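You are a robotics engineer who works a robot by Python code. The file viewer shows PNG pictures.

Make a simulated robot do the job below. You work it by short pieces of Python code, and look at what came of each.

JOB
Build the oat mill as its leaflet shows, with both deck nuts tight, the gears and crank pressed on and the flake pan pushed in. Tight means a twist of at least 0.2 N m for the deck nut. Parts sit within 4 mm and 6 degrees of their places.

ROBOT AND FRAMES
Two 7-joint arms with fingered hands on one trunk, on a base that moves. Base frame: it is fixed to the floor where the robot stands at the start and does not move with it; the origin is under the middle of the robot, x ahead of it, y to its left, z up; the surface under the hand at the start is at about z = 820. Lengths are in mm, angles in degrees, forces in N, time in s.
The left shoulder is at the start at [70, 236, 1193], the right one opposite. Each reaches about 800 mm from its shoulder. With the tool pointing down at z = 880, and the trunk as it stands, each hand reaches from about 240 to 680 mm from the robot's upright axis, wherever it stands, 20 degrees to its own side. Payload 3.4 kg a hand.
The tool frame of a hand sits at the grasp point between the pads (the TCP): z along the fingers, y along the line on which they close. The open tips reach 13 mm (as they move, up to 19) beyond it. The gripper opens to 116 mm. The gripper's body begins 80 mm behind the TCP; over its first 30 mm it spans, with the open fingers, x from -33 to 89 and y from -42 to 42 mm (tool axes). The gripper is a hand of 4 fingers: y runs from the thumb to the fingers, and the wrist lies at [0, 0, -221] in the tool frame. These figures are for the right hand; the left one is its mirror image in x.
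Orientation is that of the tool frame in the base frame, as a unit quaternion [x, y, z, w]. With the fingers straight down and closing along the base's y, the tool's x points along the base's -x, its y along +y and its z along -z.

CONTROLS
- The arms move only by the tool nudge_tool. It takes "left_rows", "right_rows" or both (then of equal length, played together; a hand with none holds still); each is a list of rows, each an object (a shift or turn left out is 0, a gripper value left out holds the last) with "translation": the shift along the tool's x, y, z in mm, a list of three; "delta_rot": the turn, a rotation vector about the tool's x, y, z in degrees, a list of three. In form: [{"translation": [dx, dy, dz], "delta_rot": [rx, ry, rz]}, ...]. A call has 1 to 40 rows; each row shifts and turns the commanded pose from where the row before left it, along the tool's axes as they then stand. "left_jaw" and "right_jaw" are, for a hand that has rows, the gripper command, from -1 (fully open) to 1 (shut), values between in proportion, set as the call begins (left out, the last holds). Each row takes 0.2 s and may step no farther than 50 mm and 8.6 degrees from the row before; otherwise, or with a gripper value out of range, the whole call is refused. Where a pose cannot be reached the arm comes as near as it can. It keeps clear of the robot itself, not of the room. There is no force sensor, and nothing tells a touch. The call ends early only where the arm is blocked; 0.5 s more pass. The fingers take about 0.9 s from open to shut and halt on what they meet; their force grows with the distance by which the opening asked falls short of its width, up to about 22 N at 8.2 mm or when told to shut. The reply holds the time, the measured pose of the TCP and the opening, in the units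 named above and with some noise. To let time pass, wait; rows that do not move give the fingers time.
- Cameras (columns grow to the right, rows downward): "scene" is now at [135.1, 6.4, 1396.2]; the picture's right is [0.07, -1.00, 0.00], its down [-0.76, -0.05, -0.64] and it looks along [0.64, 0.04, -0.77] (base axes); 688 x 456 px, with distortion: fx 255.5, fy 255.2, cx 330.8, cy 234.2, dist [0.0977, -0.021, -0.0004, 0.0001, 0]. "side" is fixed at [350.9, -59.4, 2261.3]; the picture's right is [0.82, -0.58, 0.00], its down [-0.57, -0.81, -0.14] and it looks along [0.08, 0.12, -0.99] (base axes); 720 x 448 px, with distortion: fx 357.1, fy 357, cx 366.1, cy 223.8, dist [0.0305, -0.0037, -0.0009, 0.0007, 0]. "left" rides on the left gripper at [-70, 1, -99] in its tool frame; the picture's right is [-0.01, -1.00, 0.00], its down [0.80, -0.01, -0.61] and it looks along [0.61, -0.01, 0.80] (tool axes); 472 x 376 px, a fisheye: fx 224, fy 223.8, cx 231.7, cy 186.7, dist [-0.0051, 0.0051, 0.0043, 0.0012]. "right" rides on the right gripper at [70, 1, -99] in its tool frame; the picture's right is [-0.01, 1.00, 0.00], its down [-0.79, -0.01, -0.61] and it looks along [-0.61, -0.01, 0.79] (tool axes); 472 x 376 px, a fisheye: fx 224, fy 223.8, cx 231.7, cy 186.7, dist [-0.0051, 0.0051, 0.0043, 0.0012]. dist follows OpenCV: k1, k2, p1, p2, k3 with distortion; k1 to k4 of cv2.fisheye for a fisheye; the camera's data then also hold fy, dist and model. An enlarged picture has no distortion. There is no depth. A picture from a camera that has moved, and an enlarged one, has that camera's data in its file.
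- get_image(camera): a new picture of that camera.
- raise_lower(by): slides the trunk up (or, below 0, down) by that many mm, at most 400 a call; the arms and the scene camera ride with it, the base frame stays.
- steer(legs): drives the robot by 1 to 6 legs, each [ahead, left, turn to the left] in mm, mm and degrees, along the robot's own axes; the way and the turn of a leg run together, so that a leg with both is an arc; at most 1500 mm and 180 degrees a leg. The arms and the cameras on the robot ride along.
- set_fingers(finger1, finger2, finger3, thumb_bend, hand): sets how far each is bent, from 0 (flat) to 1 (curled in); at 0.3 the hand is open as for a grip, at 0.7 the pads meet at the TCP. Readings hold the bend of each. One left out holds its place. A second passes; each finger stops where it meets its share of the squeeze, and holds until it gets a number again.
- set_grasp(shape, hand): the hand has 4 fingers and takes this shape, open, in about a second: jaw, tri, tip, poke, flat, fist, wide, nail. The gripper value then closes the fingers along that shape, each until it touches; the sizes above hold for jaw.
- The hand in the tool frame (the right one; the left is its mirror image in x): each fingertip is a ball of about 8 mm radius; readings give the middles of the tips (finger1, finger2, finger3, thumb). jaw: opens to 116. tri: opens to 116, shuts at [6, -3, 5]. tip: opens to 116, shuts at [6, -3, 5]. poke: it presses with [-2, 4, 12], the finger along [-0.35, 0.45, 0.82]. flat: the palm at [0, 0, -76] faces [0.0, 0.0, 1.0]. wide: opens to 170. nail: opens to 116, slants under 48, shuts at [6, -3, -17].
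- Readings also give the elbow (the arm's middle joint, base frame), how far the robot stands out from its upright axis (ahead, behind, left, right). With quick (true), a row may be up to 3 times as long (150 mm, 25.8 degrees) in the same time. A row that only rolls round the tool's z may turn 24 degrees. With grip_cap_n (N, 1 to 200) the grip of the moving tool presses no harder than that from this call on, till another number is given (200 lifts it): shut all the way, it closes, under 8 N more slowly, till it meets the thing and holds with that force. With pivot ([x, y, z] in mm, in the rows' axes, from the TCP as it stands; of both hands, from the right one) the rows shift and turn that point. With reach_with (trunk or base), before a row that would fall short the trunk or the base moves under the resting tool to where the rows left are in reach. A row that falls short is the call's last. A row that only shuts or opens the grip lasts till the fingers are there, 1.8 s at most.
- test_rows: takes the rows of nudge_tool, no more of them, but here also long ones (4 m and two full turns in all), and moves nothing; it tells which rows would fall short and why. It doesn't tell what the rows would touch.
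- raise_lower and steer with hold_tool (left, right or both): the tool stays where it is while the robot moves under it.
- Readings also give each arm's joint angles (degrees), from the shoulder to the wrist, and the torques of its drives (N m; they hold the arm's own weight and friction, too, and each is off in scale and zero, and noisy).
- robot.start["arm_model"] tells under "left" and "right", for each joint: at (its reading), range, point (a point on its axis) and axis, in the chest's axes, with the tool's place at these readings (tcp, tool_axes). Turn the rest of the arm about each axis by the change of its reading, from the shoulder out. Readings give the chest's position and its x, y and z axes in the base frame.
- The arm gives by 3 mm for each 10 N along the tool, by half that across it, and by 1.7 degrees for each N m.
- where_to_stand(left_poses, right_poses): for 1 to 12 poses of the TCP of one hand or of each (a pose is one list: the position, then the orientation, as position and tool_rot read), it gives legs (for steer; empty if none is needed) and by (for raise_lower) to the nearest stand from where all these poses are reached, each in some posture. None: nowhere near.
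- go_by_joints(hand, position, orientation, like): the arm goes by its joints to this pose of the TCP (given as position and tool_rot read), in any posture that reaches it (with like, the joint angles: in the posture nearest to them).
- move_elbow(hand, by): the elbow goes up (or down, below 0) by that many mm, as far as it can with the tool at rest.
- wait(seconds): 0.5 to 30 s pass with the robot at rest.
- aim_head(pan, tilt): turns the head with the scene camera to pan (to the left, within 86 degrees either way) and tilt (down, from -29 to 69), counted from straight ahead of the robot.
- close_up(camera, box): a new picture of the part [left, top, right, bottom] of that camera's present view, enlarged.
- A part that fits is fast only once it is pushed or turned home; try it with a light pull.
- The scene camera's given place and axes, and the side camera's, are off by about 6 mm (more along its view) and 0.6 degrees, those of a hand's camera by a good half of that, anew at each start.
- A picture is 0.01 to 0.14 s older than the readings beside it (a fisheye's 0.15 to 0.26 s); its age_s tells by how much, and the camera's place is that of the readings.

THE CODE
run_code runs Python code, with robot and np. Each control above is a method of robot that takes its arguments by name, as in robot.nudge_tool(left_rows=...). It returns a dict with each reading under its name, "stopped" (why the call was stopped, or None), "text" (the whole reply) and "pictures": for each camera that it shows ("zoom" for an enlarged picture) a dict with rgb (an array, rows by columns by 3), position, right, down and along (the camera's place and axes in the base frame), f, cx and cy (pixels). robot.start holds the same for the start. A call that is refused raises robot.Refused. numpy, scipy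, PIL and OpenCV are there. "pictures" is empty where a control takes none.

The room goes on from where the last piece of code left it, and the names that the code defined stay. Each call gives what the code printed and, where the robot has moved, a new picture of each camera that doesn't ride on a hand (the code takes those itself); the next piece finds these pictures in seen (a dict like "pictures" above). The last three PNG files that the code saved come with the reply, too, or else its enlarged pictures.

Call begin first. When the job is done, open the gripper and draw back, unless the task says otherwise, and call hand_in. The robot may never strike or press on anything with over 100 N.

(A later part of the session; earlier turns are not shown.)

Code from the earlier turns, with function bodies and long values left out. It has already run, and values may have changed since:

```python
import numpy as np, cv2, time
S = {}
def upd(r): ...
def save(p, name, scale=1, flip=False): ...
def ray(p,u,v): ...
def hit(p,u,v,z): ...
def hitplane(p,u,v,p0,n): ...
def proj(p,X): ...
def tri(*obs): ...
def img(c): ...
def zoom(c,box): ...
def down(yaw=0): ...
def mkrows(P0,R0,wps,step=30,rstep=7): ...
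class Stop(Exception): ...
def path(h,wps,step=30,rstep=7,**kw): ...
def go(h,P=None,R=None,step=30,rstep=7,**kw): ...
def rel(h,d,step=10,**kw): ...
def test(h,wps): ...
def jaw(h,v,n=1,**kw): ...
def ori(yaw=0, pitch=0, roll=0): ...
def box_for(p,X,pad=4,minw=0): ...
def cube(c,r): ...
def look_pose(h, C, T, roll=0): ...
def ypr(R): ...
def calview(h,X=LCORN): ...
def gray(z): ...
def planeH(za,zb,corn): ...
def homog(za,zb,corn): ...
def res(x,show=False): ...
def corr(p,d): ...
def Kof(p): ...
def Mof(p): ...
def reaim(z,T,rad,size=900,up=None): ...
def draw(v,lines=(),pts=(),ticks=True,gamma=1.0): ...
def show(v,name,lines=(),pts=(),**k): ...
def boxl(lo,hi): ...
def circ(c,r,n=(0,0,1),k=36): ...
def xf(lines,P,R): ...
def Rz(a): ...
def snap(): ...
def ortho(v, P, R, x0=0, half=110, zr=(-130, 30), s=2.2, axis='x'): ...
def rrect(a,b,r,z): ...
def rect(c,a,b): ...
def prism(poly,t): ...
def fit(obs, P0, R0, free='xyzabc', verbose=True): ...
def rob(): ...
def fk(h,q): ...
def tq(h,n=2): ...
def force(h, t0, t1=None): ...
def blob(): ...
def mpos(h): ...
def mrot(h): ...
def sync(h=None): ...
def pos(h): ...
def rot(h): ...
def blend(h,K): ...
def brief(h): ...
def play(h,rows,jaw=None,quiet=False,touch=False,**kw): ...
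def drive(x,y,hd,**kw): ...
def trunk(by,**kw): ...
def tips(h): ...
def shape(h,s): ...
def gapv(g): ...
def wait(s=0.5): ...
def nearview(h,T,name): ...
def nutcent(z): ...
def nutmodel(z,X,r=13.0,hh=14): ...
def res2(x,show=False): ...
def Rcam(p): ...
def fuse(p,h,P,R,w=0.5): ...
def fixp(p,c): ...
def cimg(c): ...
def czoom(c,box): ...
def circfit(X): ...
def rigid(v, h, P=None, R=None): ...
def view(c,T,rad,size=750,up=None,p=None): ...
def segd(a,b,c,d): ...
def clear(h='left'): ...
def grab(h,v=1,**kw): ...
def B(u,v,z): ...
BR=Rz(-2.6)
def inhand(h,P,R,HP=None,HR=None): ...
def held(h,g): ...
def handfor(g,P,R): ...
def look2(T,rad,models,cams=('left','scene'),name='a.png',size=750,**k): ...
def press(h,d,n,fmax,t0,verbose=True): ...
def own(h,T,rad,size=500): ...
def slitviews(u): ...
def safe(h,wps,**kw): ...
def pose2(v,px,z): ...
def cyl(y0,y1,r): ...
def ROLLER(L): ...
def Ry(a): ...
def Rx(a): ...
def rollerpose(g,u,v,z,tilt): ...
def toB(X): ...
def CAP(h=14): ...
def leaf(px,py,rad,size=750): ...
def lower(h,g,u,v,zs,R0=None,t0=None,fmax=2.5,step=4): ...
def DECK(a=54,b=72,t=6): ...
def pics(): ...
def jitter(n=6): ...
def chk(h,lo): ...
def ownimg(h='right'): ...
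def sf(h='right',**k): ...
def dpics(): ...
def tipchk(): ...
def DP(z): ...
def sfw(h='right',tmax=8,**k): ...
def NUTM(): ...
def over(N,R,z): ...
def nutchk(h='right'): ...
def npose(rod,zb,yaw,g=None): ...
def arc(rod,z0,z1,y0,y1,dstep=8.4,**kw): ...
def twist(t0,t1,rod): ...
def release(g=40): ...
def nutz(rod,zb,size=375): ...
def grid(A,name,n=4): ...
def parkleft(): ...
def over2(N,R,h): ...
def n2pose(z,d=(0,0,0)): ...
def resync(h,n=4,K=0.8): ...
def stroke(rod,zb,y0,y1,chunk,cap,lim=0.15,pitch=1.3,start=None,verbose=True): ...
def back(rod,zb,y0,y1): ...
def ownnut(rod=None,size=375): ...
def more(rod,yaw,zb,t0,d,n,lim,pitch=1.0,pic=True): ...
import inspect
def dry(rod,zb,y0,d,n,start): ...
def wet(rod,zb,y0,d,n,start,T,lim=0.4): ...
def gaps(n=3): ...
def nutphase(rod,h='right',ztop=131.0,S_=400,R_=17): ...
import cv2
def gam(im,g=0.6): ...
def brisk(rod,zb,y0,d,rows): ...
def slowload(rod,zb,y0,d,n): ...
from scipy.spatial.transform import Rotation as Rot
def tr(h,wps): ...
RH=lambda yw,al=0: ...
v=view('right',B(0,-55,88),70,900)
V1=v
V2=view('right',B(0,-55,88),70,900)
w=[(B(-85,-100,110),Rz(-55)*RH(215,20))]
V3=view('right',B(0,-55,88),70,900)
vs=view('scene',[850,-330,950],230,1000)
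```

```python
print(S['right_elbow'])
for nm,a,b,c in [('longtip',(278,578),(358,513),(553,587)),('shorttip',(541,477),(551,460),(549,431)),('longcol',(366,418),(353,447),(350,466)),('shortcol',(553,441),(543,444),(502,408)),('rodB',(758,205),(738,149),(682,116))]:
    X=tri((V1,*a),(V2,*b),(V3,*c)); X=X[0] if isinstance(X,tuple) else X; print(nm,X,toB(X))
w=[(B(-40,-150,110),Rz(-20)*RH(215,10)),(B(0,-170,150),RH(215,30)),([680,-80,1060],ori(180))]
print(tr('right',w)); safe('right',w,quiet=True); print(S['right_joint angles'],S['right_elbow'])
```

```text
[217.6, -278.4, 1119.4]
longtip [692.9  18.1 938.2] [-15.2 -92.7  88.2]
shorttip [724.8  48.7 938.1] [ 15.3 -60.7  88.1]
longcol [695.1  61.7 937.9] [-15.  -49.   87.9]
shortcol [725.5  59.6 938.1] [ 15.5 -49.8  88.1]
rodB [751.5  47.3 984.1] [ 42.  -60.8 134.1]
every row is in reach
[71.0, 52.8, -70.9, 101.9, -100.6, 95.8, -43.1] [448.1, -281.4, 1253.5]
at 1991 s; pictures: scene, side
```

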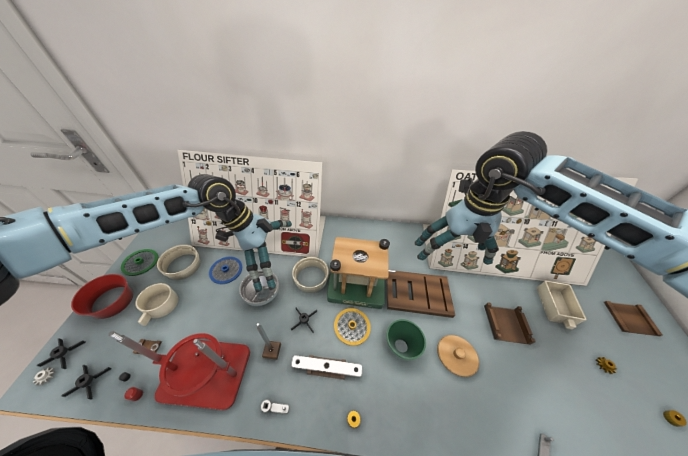

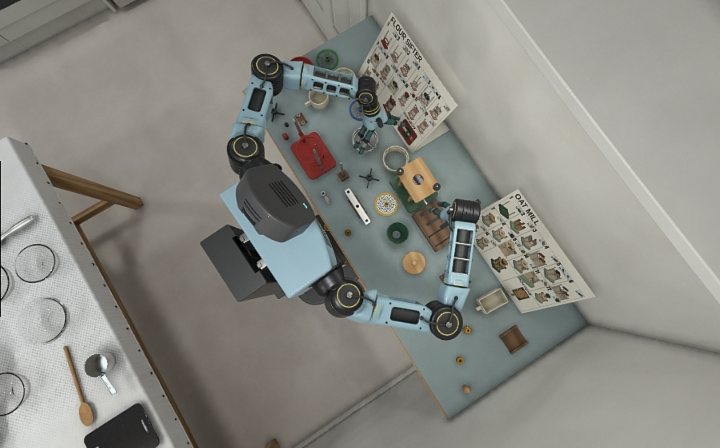

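```python
T9=hitplane(vs,520,560,np.array([778,-330,820.]),np.cross([25,403,0],[135,-8,264])); print(T9)
P,R=look_pose('right',T9+[-175,10,75],T9); print(P,ypr(R))
w=[([660,-150,1060],ori(90)),([640,-250,1040],ori(10)),(P,R)]
print(tr('right',w))
```

```text
[ 832.8 -326.7  926.5]
[ 767.3 -323.2  949.8] [ -3.  -29.5   0.2]
every row is in reach
at 1991 s; pictures: scene, side
```

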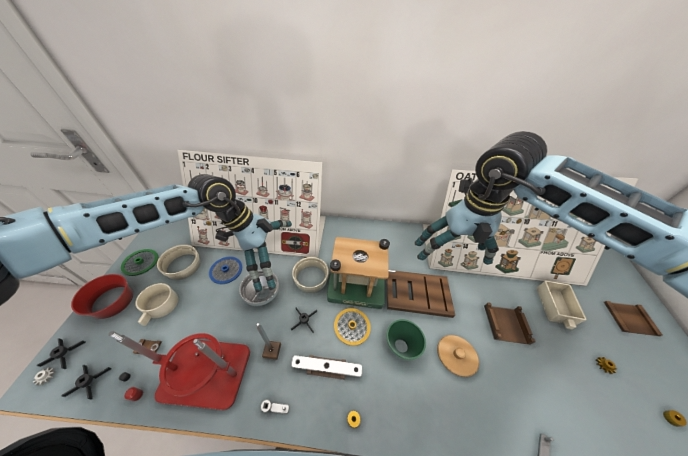

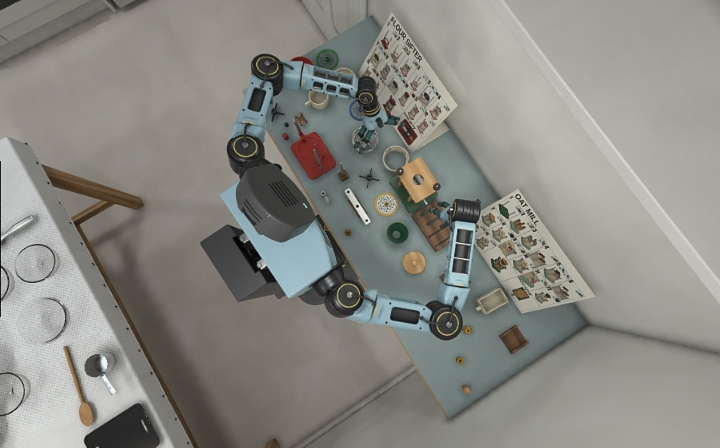

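```python
safe('right',w,quiet=True); wait(0.5)
n_=np.cross([25,403,0],[135,-8,264]); p0_=np.array([778,-330,820.])
Ta=hitplane(vs,445,560,p0_,n_); Tb=hitplane(vs,610,470,p0_,n_); Tc=hitplane(vs,580,690,p0_,n_)
show(view('right',Ta,55,900),'a.png',[]); show(view('right',Tb,75,1000),'b.png',[]); show(view('right',Tc,55,900),'c.png',[])
```

```text
at 1999 s; pictures: scene, side, a.png, b.png, c.png
```

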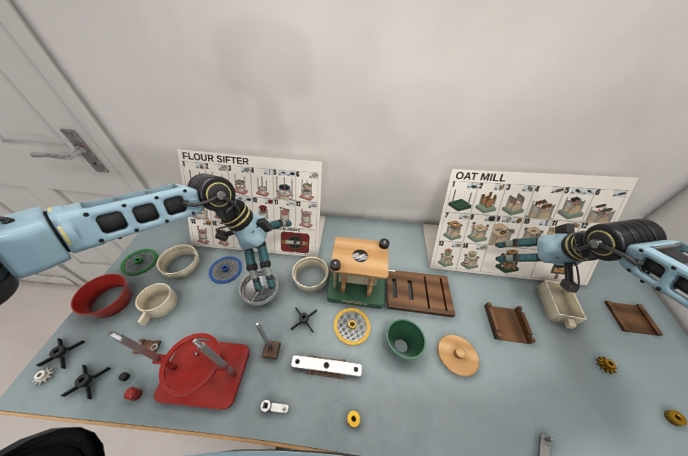

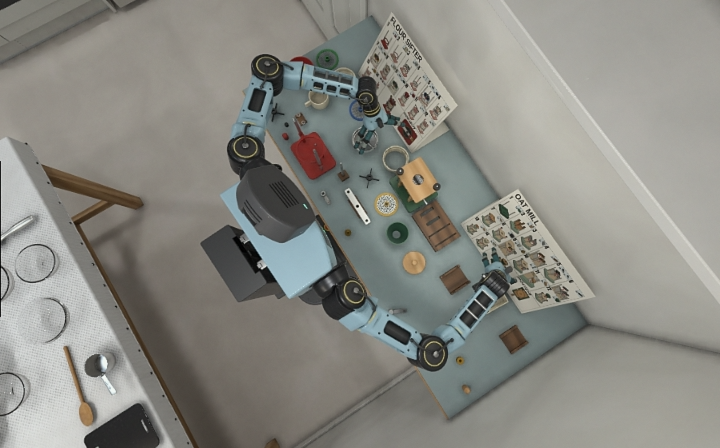

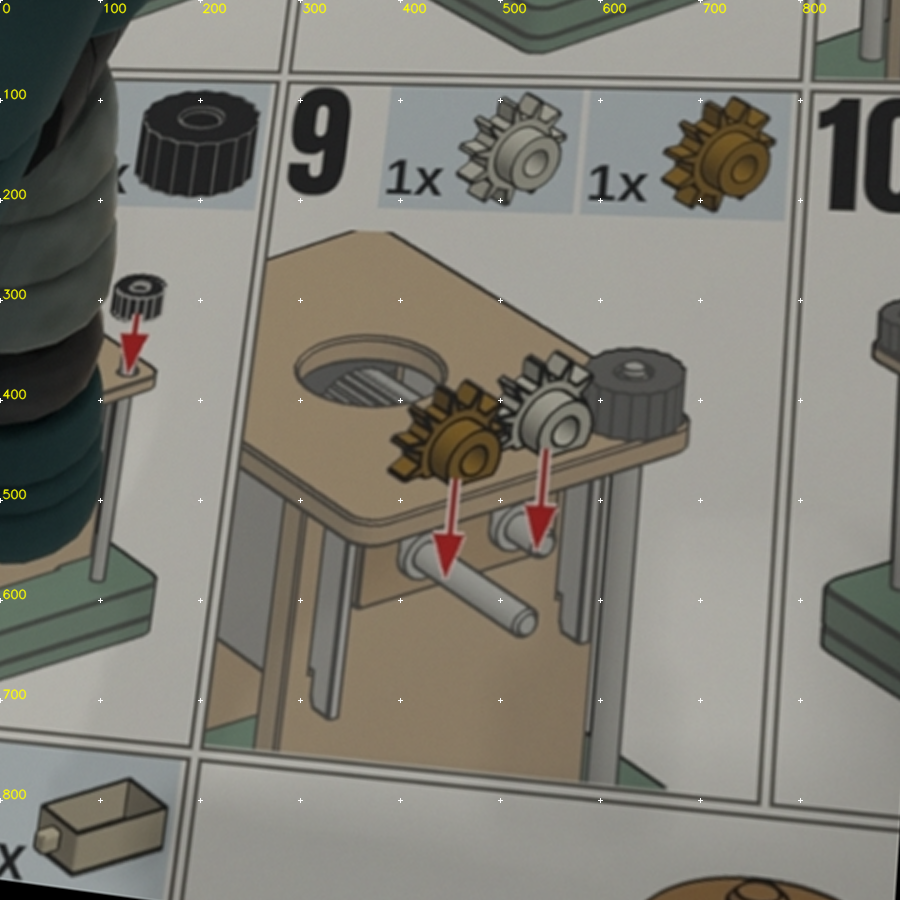

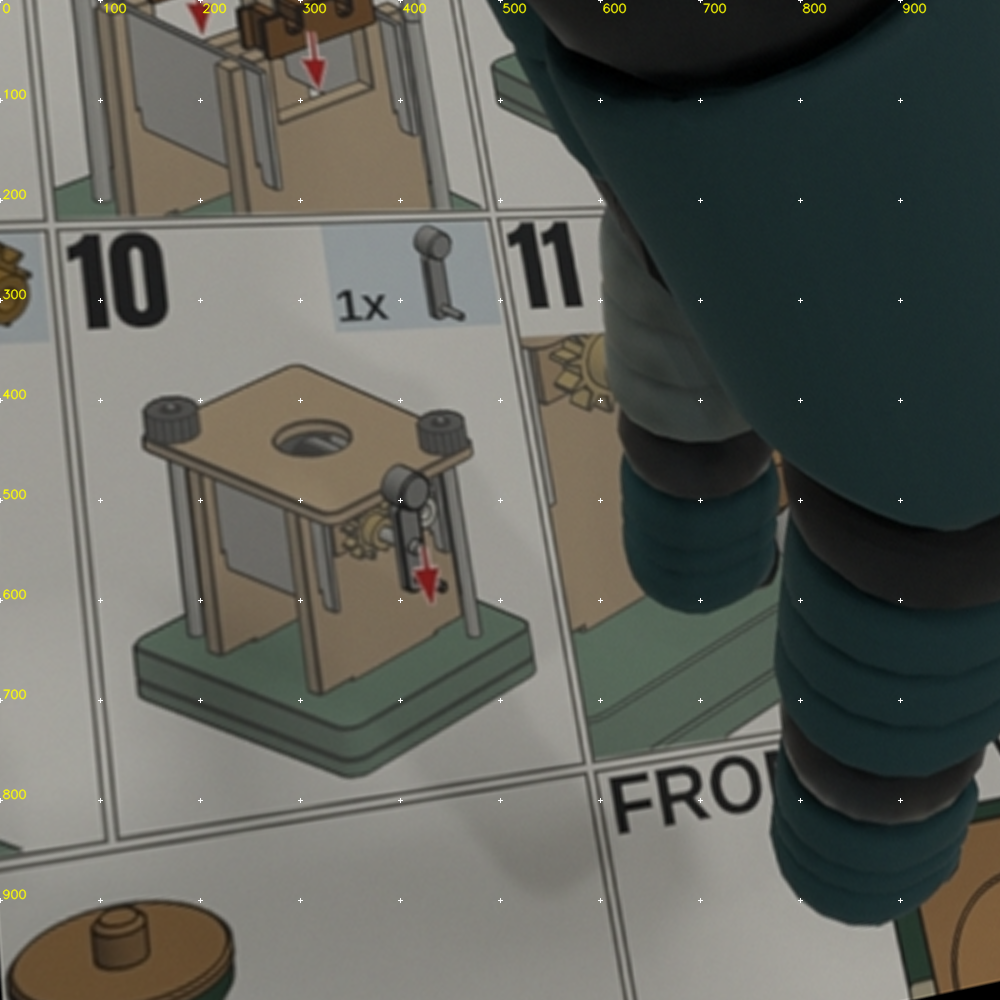

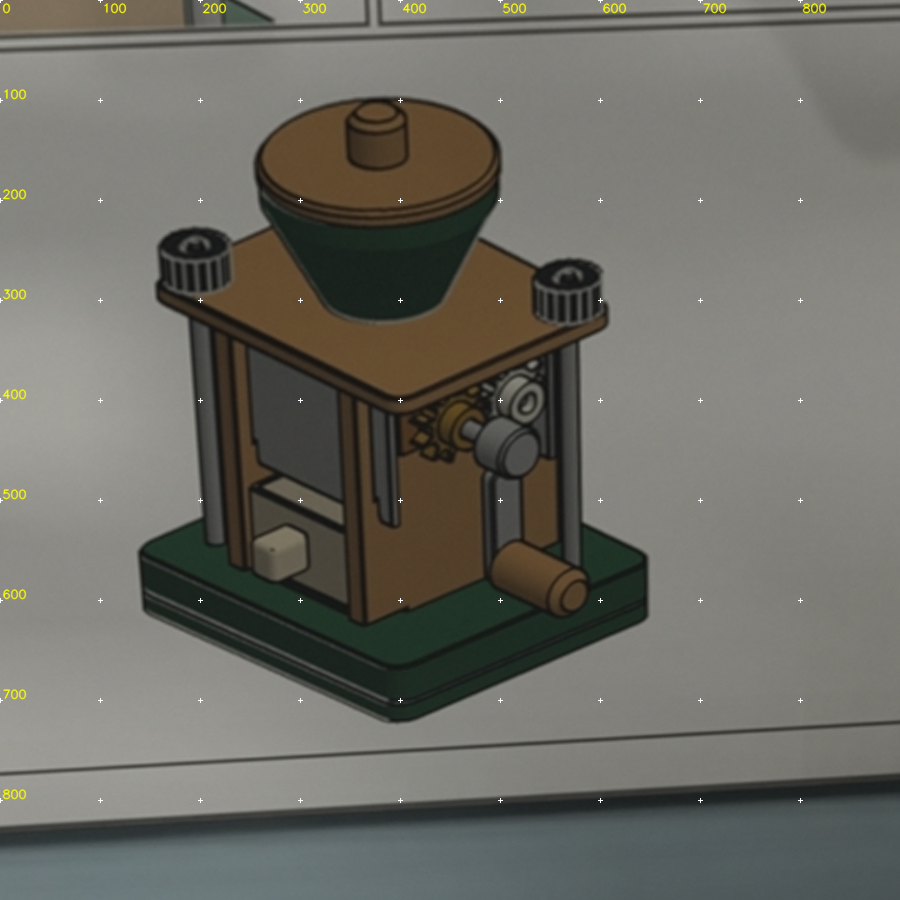

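```python
GY=np.array([556,-463,826.])
w=[([660,-350,980],ori(10,-10)),([585,-463,900],ori(10,0))]
print(tr('right',w)); safe('right',w,quiet=True); wait(0.5); print(S['right_joint angles'],S['right_elbow'],S['stands out'])
G1=view('right',GY,30,750); show(G1,'a.png',[])
P,R=look_pose('right',GY+[-30,-115,70],GY); print(P,ypr(R))
```

```text
every row is in reach
[43.0, 77.3, -67.8, 59.9, -85.7, 64.3, 59.7] [335.6, -339.4, 1246.1] [598.0, 263.0, 498.0, 699.0]
[ 552.1 -479.2  830.8] [ 75.6 -22.2   0.2]
at 2002 s; pictures: scene, side, a.png
```

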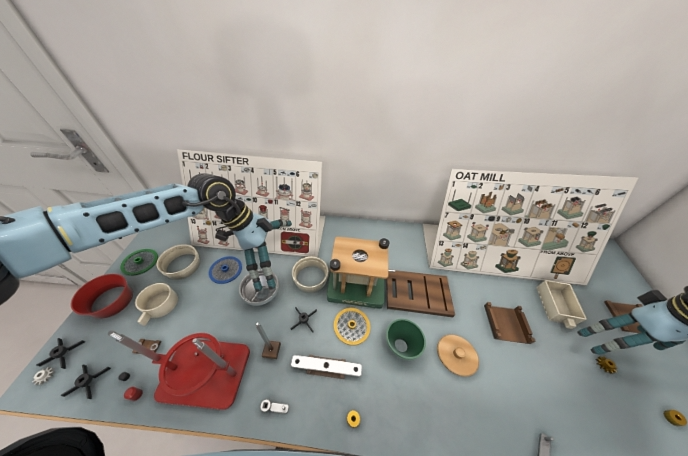

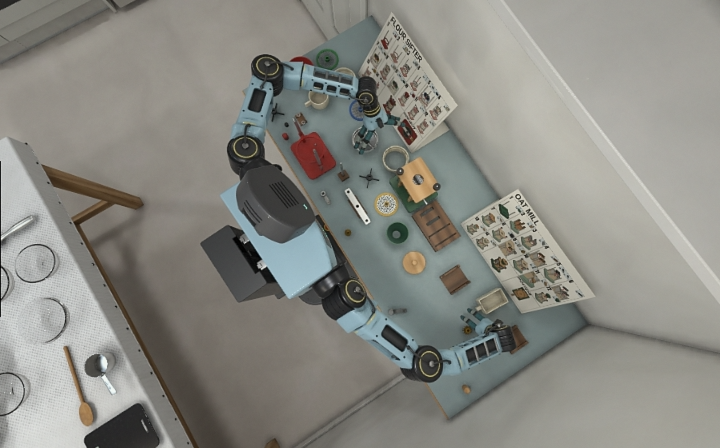

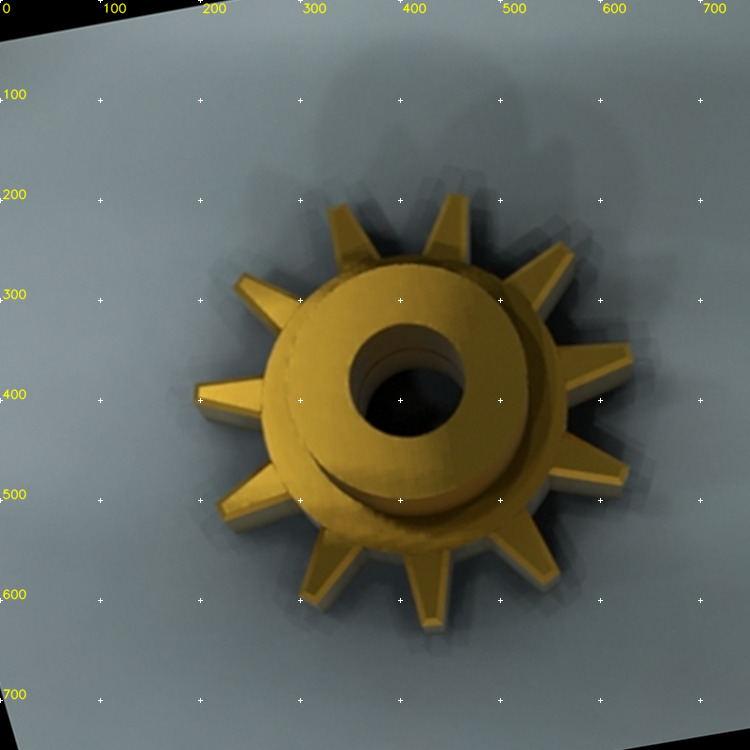

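```python
P,R=look_pose('right',GY+[-150,60,78],GY); print(P,ypr(R))
w=[(P+[0,0,30],R),(P,R)]
print(tr('right',w))
if P[2]>848:
    safe('right',w,quiet=True); wait(0.5); print(S['right_joint angles'],S['right_elbow'],S['stands out'])
    G2=view('right',GY,25,750); show(G2,'a.png',[])
```

```text
[ 505.5 -443.1  847.4] [-21.6 -26.9   0.2]
every row is in reach
at 2002 s; pictures: scene, side
```

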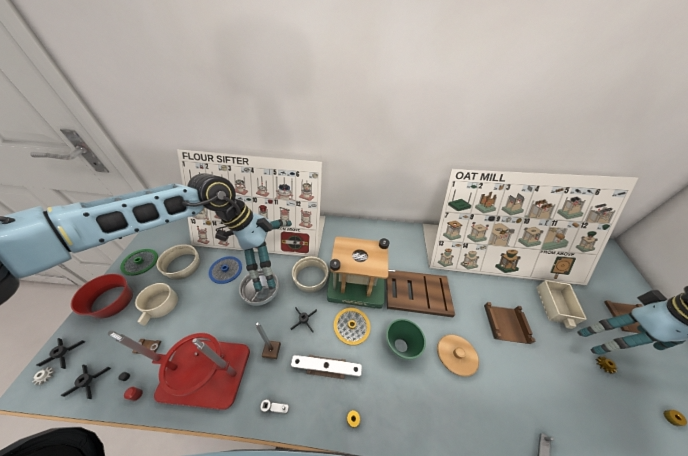

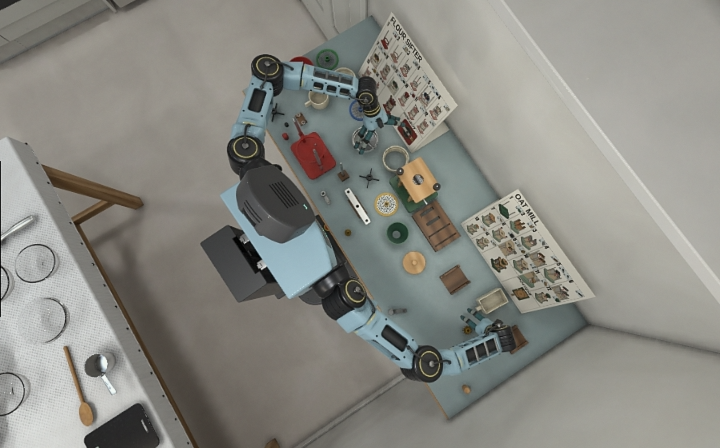

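```python
w=[(P+[0,0,45],R),(P+[0,0,12],R)]
safe('right',w,quiet=True); wait(0.5); print(S['right_joint angles'],S['right_elbow'],S['stands out'])
G2=view('right',GY,25,750); show(G2,'a.png',[])
```

```text
[40.0, 99.8, -98.2, 95.5, -132.4, 8.4, 149.6] [254.9, -356.8, 1311.5] [598.0, 263.0, 499.0, 679.0]
at 2005 s; pictures: scene, side, a.png
```

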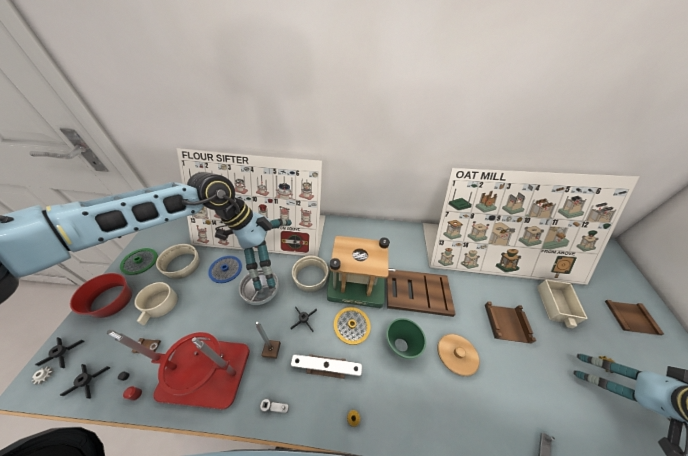

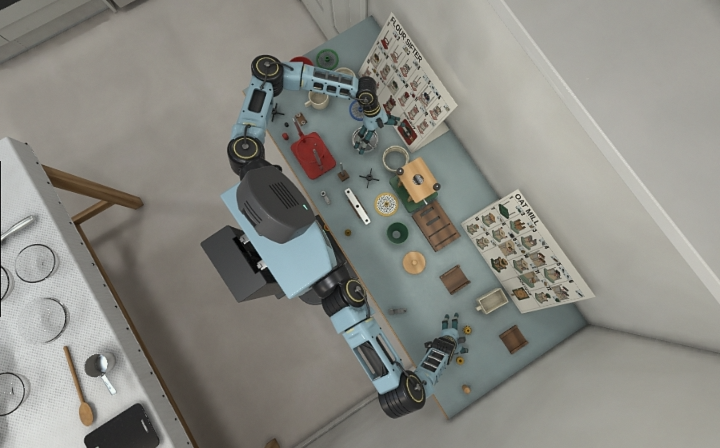

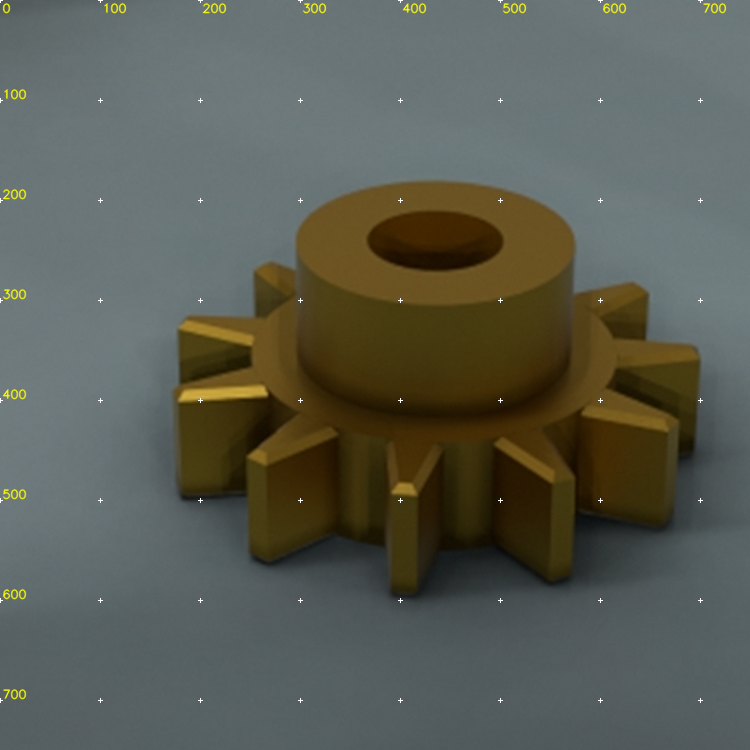

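```python
X=tri((G1,407,380),(G2,436,241)); X=X[0] if isinstance(X,tuple) else X; print(X, hit(G1,407,380,836), hit(G2,436,241,836))
def GEAR(ph=0,teeth=True):
    L=[circ([0,0,16],9),circ([0,0,16],4.35),circ([0,0,8],9),circ([0,0,8],12)]
    if teeth:
        for z in (0,8):
            pts=[]
            for k in range(11):
                a=np.radians(ph+k*360/11); e=np.array([np.cos(a),np.sin(a),0]); n=np.array([-e[1],e[0],0])
                pts+=[e*12-n*1.9+[0,0,z],e*17.6-n*.8+[0,0,z],e*17.6+n*.8+[0,0,z],e*12+n*1.9+[0,0,z]]
            L.append(np.array(pts+pts[:1]))
    return L
GYP=hit(G1,407,380,836)-[0,0,16]
t=hit(G1,458,196,828)-GYP; phY=np.degrees(np.arctan2(t[1],t[0])); print(phY,np.linalg.norm(t[:2]))
L=xf(GEAR(phY),GYP,Rot.identity())
show([G1,G2],'a.png',[L])
```

```text
[ 553.2 -466.2  836.6] [ 553.3 -466.2  836. ] [ 554.5 -466.7  836. ]
-12.185929746960166 17.215310105153055
at 2005 s; pictures: a.png
```

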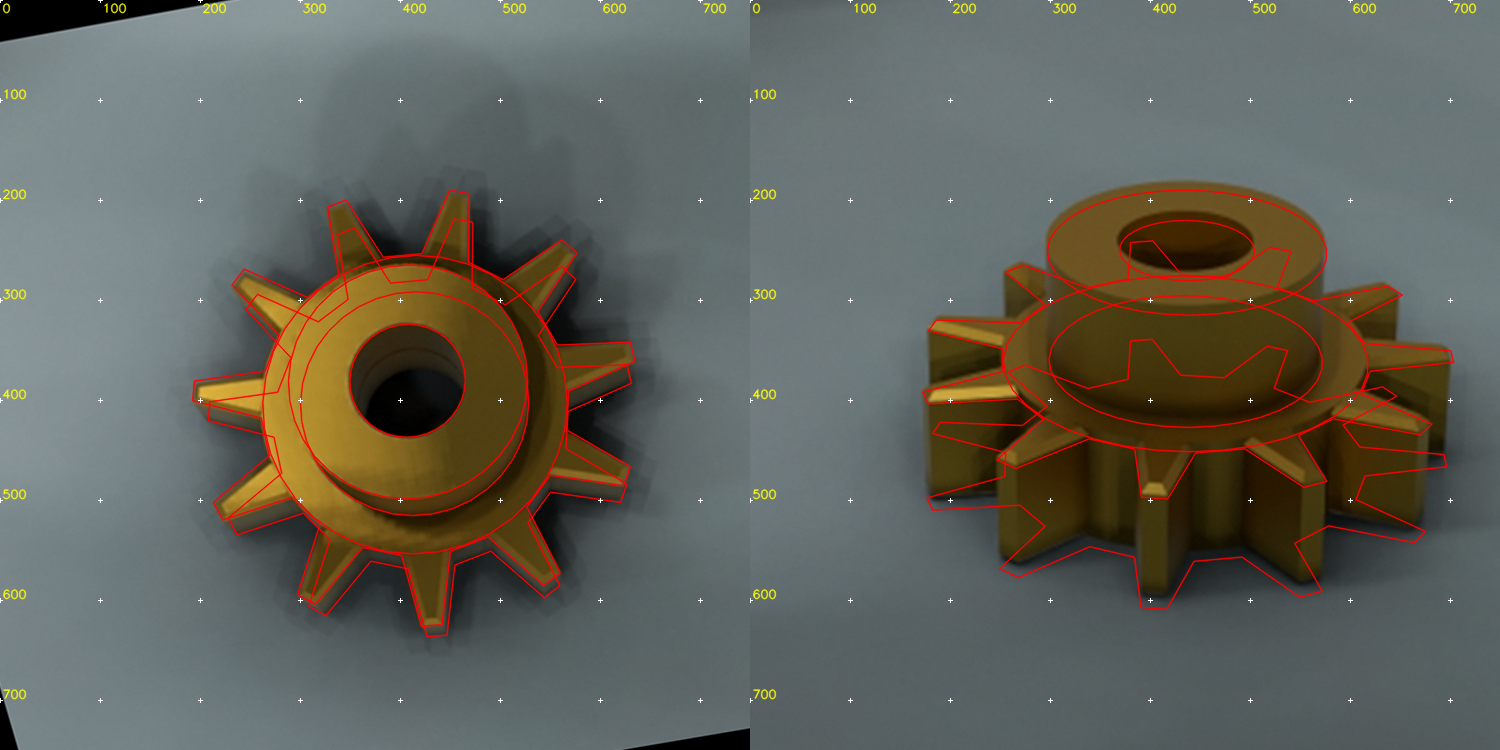

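```python
safe('right',[([520,-450,910],ori(-10,-10)),([572,-466,900],ori(0,0))],quiet=True)
jaw('right',gapv(15),n=3,quiet=True); wait(0.5); print(S['right_fingertips'],S['right_joint angles'])
p=robot.get_image(camera='right')['pictures']['right']
def planeview(h,p,x0,ylim=(-75,75),zlim=(-95,25),sc=6):
    ys=np.arange(ylim[0],ylim[1],1/sc); zs=np.arange(zlim[0],zlim[1],1/sc); Y,Z=np.meshgrid(ys,zs)
    Lc=np.stack([np.full_like(Y,x0),Y,Z],-1).reshape(-1,3)
    W=mpos(h)+mrot(h).apply(Lc)
    C=np.array(p['position']); d=W-C; x=d@np.array(p['right']); y=d@np.array(p['down']); z=d@np.array(p['along'])
    r=np.hypot(x,y); th=np.arctan2(r,z); k=[-0.0051,0.0051,0.0043,0.0012]; td=th*(1+k[0]*th**2+k[1]*th**4+k[2]*th**6+k[3]*th**8)
    u=231.7+224*td*x/np.maximum(r,1e-9); v=186.7+223.8*td*y/np.maximum(r,1e-9)
    im=cv2.remap(np.ascontiguousarray(p['rgb']),u.reshape(Y.shape).astype(np.float32),v.reshape(Y.shape).astype(np.float32),cv2.INTER_CUBIC)
    im=gam(im,0.7).copy()
    for yy in range(-70,71,10):
        for zz in range(-90,21,10): cv2.circle(im,(int((yy-ylim[0])*sc),int((zz-zlim[0])*sc)),2,(255,255,0) if yy and zz else (255,0,0),-1)
    return im
save(planeview('right',p,19),'a.png')
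```

```text
[[18.7, 14.9, 5.0], [-19.2, 15.5, 4.7], [-19.0, -14.5, 4.3], [18.4, -14.8, 4.3]] [35.9, 80.6, -61.8, 64.0, -85.6, 63.5, 70.5]
at 2010 s; pictures: scene, side, a.png
```

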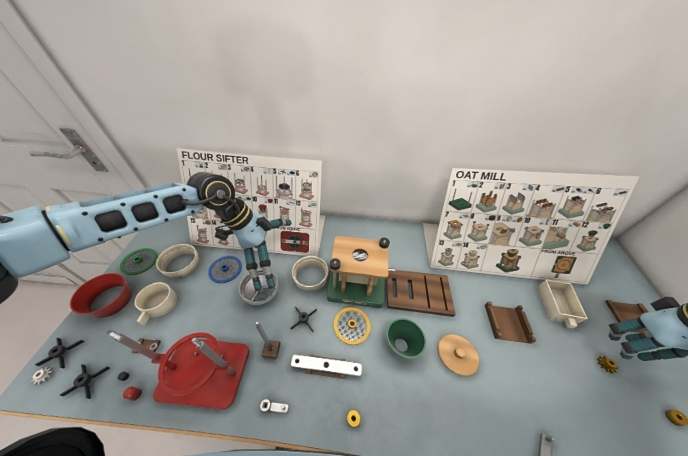

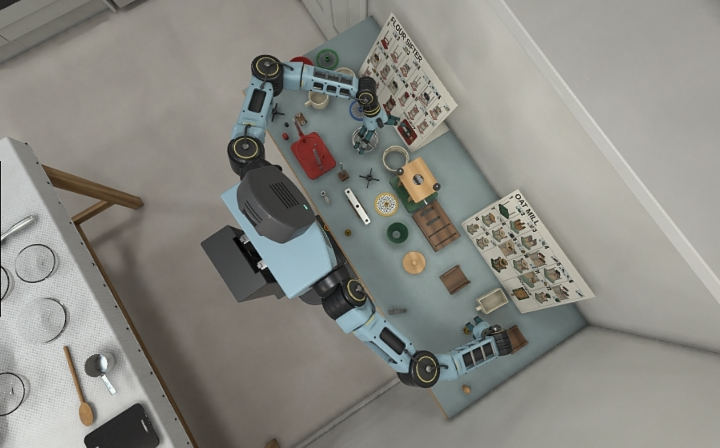

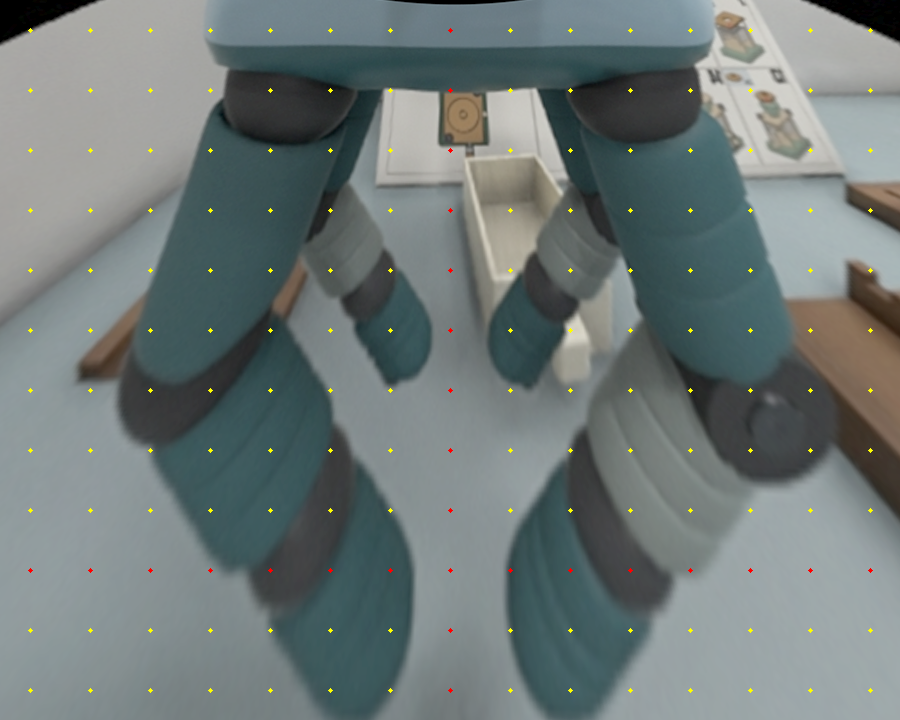

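```python
def fingerpts(x,s,yt):
    d=yt-15
    K=np.array([[x,s*yt,5,8],[x,s*(26+0.78*d),-11,8.5],[x,s*(42+0.42*d),-37,11],[x,s*27,-81,11]],float)
    out=[K[i]+(K[i+1]-K[i])*t for i in range(3) for t in np.linspace(0,1,8)]
    out+=[[x+dx,s*(yt+2.5),11.5,2] for dx in(-4,0,4)]+[[x+dx,s*(yt+6),7,2] for dx in(-4,0,4)]
    return np.array(out)
def dbox(P,lo,hi):
    return np.linalg.norm(np.maximum(np.maximum(np.array(lo)-P,P-np.array(hi)),0),axis=1)
def dcyl(P,a,b,r):
    a=np.array(a,float);b=np.array(b,float);L=np.linalg.norm(b-a);e=(b-a)/L;s=(P-a)@e;rad=np.linalg.norm(P-a-s[:,None]*e,axis=1)-r
    ax=np.maximum(np.maximum(-s,s-L),0); return np.where(ax>0,np.hypot(ax,np.maximum(rad,0)),rad)
OBST={'deck':lambda P:dbox(P,[-55,-72.5,111],[57,72,117]),'nut':lambda P:dcyl(P,[42,-60.8,117],[42,-60.8,134],13.3),'rod':lambda P:dcyl(P,[42,-60.8,0],[42,-60.8,111],4),
 'long':lambda P:dcyl(P,[-15.2,-92.7,88],[-15.2,-45,88],4),'plate':lambda P:dbox(P,[-52,-41,0],[52,41,111]),'block':lambda P:dbox(P,[-33,-46.3,75],[33,0,111]),
 'tabF':lambda P:dbox(P,[-42.5,-50,45],[-39.5,0,111]),'tabR':lambda P:dbox(P,[39.5,-50,45],[42.5,0,111]),'base':lambda P:dbox(P,[-70,-80,-30],[70,80,0])}
def handclear(Pb,Rb,ygrip,yfree,xs,obs=OBST):
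    F=np.vstack([fingerpts(19*xs,s,ygrip) for s in(1,-1)]+[fingerpts(-19*xs,s,yfree) for s in(1,-1)])
    W=Pb+Rb.apply(F[:,:3]); return {k:round(float((f(W)-F[:,3]).min()),1) for k,f in obs.items()}
res=[]
for xs in(1,-1):
  for yw in range(0,360,5):
    for be in range(-40,41,10):
        Rb=Rx(90)*ori(yw)*Ry(be); Pb=np.array([15.4,-66.0,88])-Rb.apply([19*xs,0,5])
        c=handclear(Pb,Rb,16,7,xs); k=min(c,key=c.get); res.append((c[k],xs,yw,be,k))
res.sort(reverse=True)
for r in res[:45]: print(r)
```

```text
(2.0, 1, 230, 10, 'deck')
(2.0, -1, 50, -10, 'deck')
(1.3, 1, 235, 10, 'rod')
(1.3, -1, 55, -10, 'rod')
(1.1, 1, 235, 0, 'rod')
(1.1, 1, 40, -40, 'long')
(1.1, -1, 220, 40, 'long')
(1.1, -1, 55, 0, 'rod')
(0.8, 1, 235, -10, 'deck')
(0.8, 1, 230, 20, 'long')
(0.8, 1, 230, 0, 'deck')
(0.8, 1, 40, -30, 'deck')
(0.8, -1, 220, 30, 'deck')
(0.8, -1, 55, 10, 'deck')
(0.8, -1, 50, 0, 'deck')
(0.8, -1, 50, -20, 'long')
(0.6, 1, 45, -30, 'long')
(0.6, -1, 225, 30, 'long')
(0.5, 1, 225, 10, 'deck')
(0.5, 1, 120, -30, 'rod')
(0.5, -1, 300, 30, 'rod')
(0.5, -1, 45, -10, 'deck')
(0.4, 1, 240, 0, 'rod')
(0.4, 1, 225, 20, 'block')
(0.4, 1, 125, -40, 'long')
(0.4, -1, 305, 40, 'long')
(0.4, -1, 60, 0, 'rod')
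(0.4, -1, 45, -20, 'block')
(0.3, 1, 240, -10, 'rod')
(0.3, 1, 240, -20, 'rod')
(0.3, -1, 60, 20, 'rod')
(0.3, -1, 60, 10, 'rod')
(0.1, 1, 120, -40, 'rod')
(0.1, -1, 300, 40, 'rod')
(-0.1, 1, 245, 0, 'rod')
(-0.1, -1, 65, 0, 'rod')
(-0.2, 1, 115, -30, 'rod')
(-0.2, 1, 35, -40, 'deck')
(-0.2, -1, 295, 30, 'rod')
(-0.2, -1, 215, 40, 'deck')
(-0.3, 1, 245, -10, 'rod')
(-0.3, 1, 245, -20, 'rod')
(-0.3, 1, 245, -30, 'deck')
(-0.3, 1, 115, -40, 'rod')
(-0.3, -1, 295, 40, 'rod')
at 2010 s; pictures: none, as the robot has not moved
```

```python
gG=(np.array([19,0,21.3]),None)
def gpose(C,z,yaw): R=ori(yaw); return np.array([C[0],C[1],z])-R.apply([19,0,0]),R
jaw('right',gapv(24),n=2,quiet=True)
go('right',*gpose(GYP,862,0),quiet=True); resync('right'); go('right',*gpose(GYP,852,0),quiet=True,touch=True); wait(0.5)
def ownG(T=(19,0,12),rad=26,size=600,h='right'):
    return view(h,pos(h)+rot(h).apply(T),rad,size,up=-rot(h).apply([1. if h=='right' else -1.,0,0]))
v=ownG((19,0,22)); show(v,'a.png',[xf(GEAR(phY),GYP,Rot.identity())]); print(mpos('right'),pos('right'),S['right_fingertips'])
```

```text
[ 573.  -466.6  851.8] [ 572.3 -466.2  852. ] [[19.1, 20.0, 5.2], [-19.3, 20.1, 5.4], [-18.8, -20.3, 3.8], [18.0, -19.8, 5.1]]
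at 2015 s; pictures: scene, side, a.png
```

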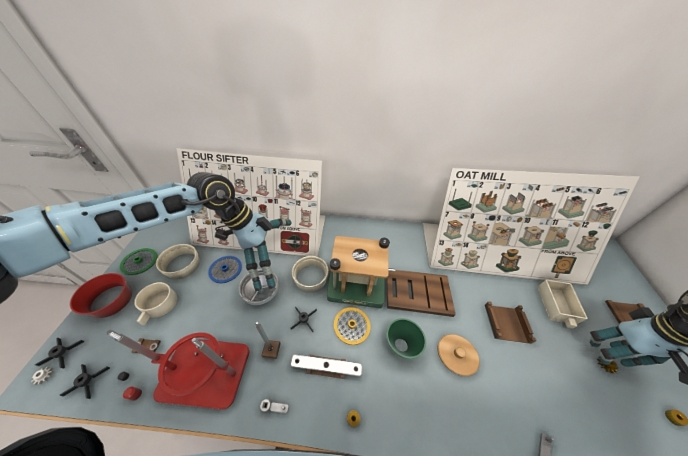

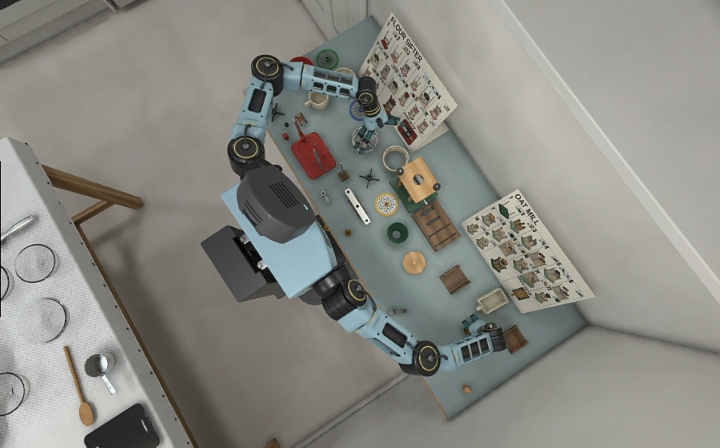

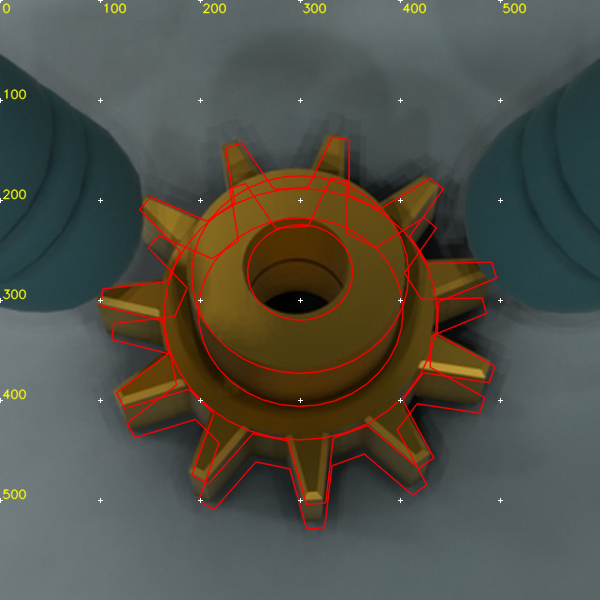

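```python
GYP=GYP+[0.3,0.4,0]
jaw('right',gapv(19),n=2,quiet=True,touch=True); print(S['right_fingertips'])
go('right',*gpose(GYP,845,0),quiet=True,touch=True); t0=tq('right',3)
for z in (843,841.5,840,838.5):
    go('right',*gpose(GYP,z,0),quiet=True,touch=True); F,tw=force('right',t0,tq('right',2)); print(z,F,mpos('right'),S['right_fingertips'][0],S['right_fingertips'][3])
    if F[2]<-3: break
a=ownG()
grab('right',grip_cap_n=10); print(force('right',t0,tq('right',2)))
b=ownG(); show([a,b],'a.png',[])
```

```text
[[19.0, 16.6, 4.1], [-19.4, 16.5, 3.8], [-19.3, -17.0, 3.3], [18.6, -16.8, 4.3]]
843 [-0.2 -0.2  0. ] [ 572.5 -466.1  841.7] [18.7, 16.7, 5.1] [18.6, -16.8, 4.3]
841.5 [ 0.1  0.  -1.1] [ 574.4 -466.6  841.5] [18.7, 16.7, 4.2] [18.6, -16.8, 4.3]
840 [ 0.2 -0.1 -3.5] [ 574.3 -466.4  841.1] [19.2, 16.8, 3.8] [18.6, -16.8, 4.3]
gap 11.1 [[19.2, 16.8, 3.8], [-19.4, 5.6, 3.8], [-19.0, -5.3, 3.5], [18.6, -15.5, 4.8]] meas-p [0.9 0.1 0.7]
(array([ 0.1, -0.4, -3.1]), 0.01)
at 2026 s; pictures: scene, side, a.png
```

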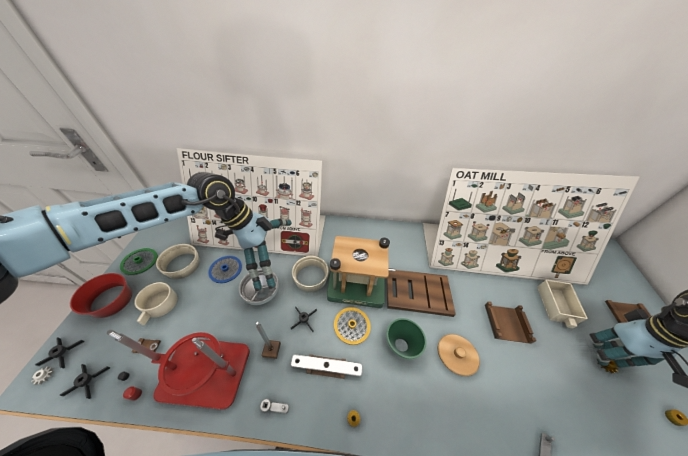

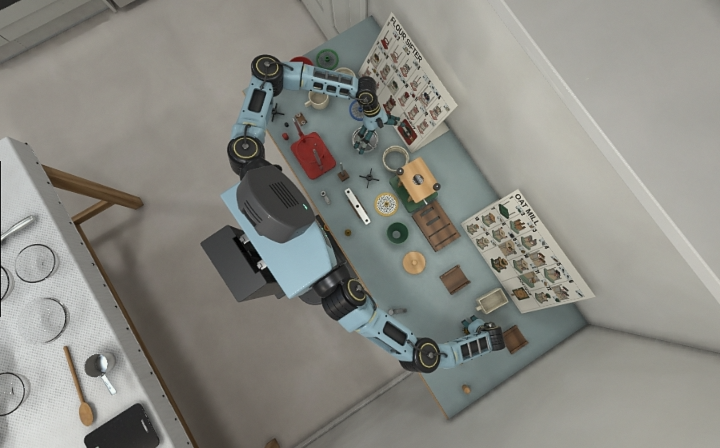

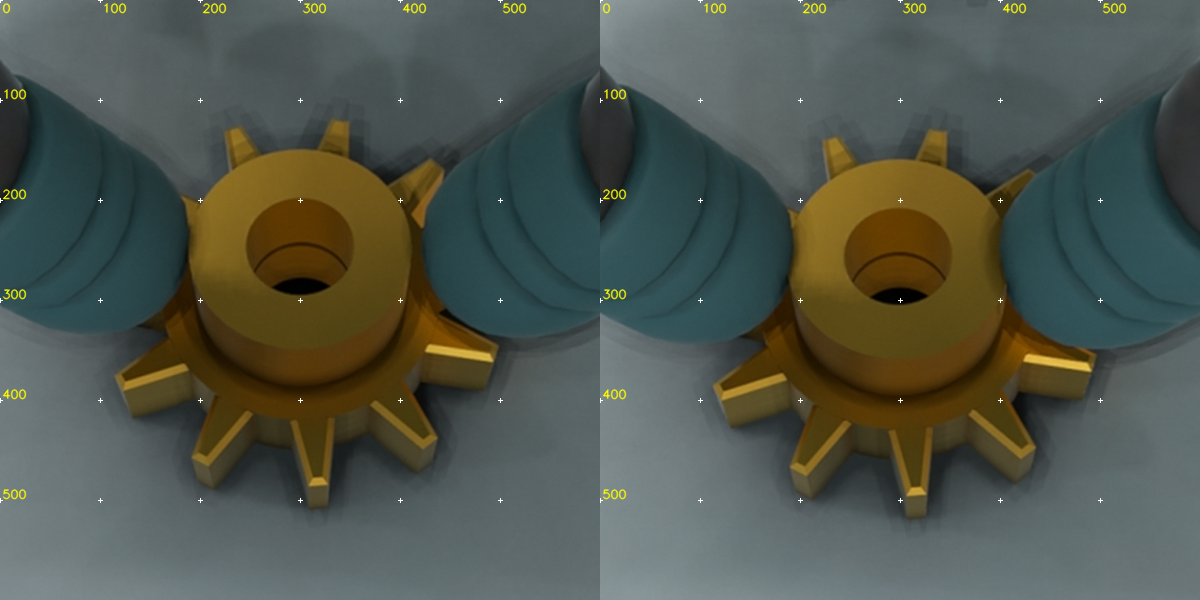

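```python
go('right',*gpose(GYP,846,0),step=3,quiet=True,touch=True); a=ownG(size=500); print(S['right_fingertips'],force('right',t0,tq('right',2)))
wait(5); 
for k in range(3):
    go('right',*gpose(GYP+[12,0,0],848,10),step=12,quiet=True,touch=True); go('right',*gpose(GYP,846,0),step=12,quiet=True,touch=True)
b2=ownG(size=500); print(S['right_fingertips'])
b1=ownG(size=500)
show([a,b2],'a.png',[])
```

```text
[[19.2, 16.8, 3.8], [-19.4, 5.6, 3.8], [-19.0, -5.3, 3.5], [18.6, -15.5, 4.8]] (array([0. , 0. , 0.6]), 0.02)
[[19.2, 16.8, 3.8], [-19.4, 5.6, 3.8], [-19.0, -5.3, 3.5], [18.6, -15.5, 4.8]]
at 2039 s; pictures: scene, side, a.png
```

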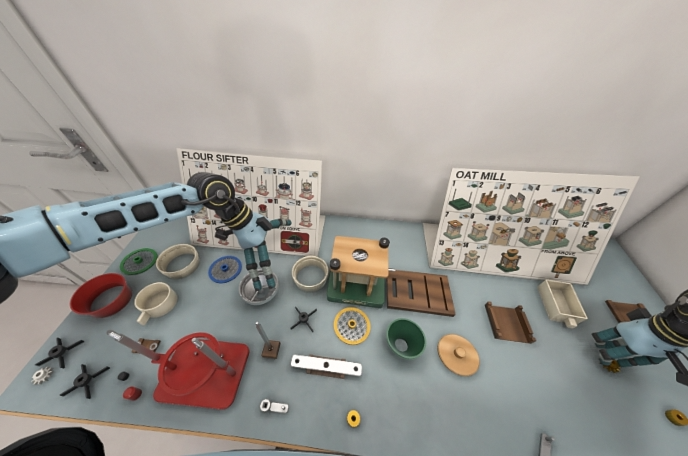

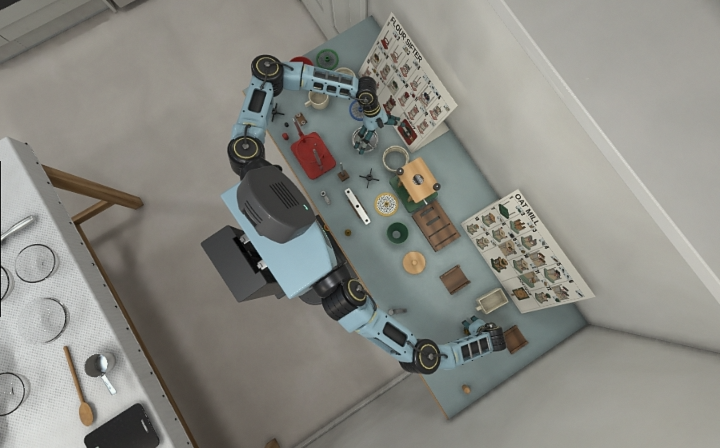

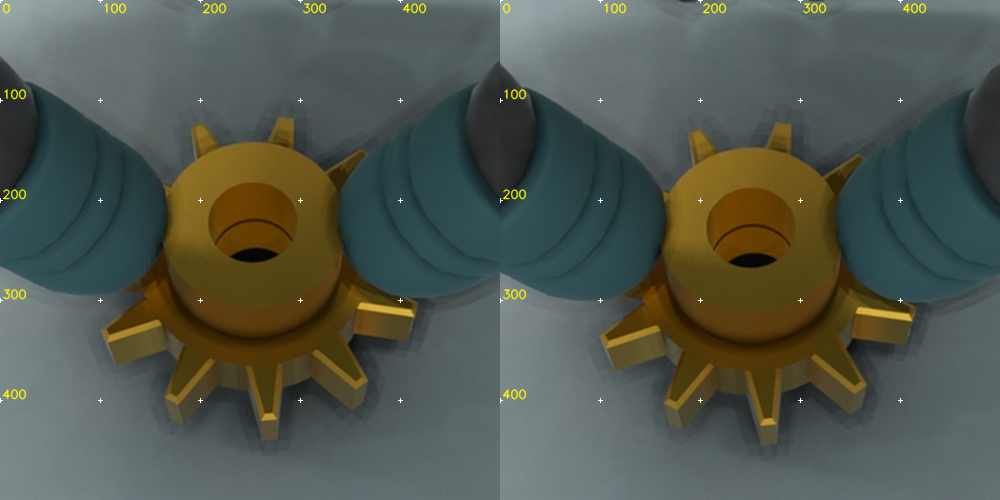

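```python
for yw in range(230,330,10):
    Rb=Rx(90)*ori(yw); Pb=np.array([-15.2,-65.3,88])-Rb.apply([19,0,5])
    o=dict(OBST); o['short']=lambda P:dcyl(P,[15.4,-60.7,88],[15.4,-45,88],4)
    c=handclear(Pb,Rb,16.3,5.5,1,o); print(yw,{k:v for k,v in c.items() if v<8})
def gchk(lo=29,hi=36,h='right'):
    t=np.array(S[h+'_fingertips']); d=t[0,1]-t[3,1]
    if not lo<d<hi: raise Stop('part lost? %s'%t)
    return round(d,1)
parkleft()
safe('right',[([572,-466,875],ori(0)),([540,-300,885],ori(0))],step=20,quiet=True); print(gchk())
drive(305,153,0); print(rob(),gchk(),pos('right'),pos('left'),S['stands out'])
show(ownG(size=500),'a.png',[])
```

```text
230 {'deck': 0.3, 'long': 4.3, 'tabF': 6.8}
240 {'deck': 3.4, 'long': 4.3, 'tabF': 6.8, 'short': 6.5}
250 {'deck': 7.0, 'long': 4.3, 'tabF': 7.1, 'short': 3.8}
260 {'long': 4.3, 'short': 2.7}
270 {'long': 4.3, 'short': 3.0}
280 {'long': 4.3, 'short': 2.7}
290 {'deck': 7.0, 'long': 4.3, 'short': 3.8}
300 {'deck': 3.4, 'long': 4.3, 'short': 6.5}
310 {'deck': 0.3, 'long': 4.3}
320 {'deck': -2.1, 'long': 4.3, 'short': 7.7}
32.2
robot [304.5 155.9   0.1] None out [519.0, 263.0, 531.0, 567.0]
right p=[ 648.2 -299.5  883.5] meas-p=[0. 0. 0.] ypr=[0.  0.3 0.1] dR=[0. 0. 0.] gap=10.9 j=[28, 88, -64, 104, -101, 56, 109] elbow=[402, -356, 1287]
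left p=[ 715.9  290.5 1127.8] meas-p=[0. 0. 0.] ypr=[89.  25.4  0. ] dR=[0. 0. 0.] gap=168.8 j=[87, 63, -82, 120, -74, 74, 54] elbow=[525, 622, 1300]
[304.5 155.9   0.1] 32.2 [ 648.2 -299.5  883.5] [ 715.9  290.5 1127.8] [519.0, 263.0, 531.0, 567.0]
at 2046 s; pictures: scene, side, a.png
```

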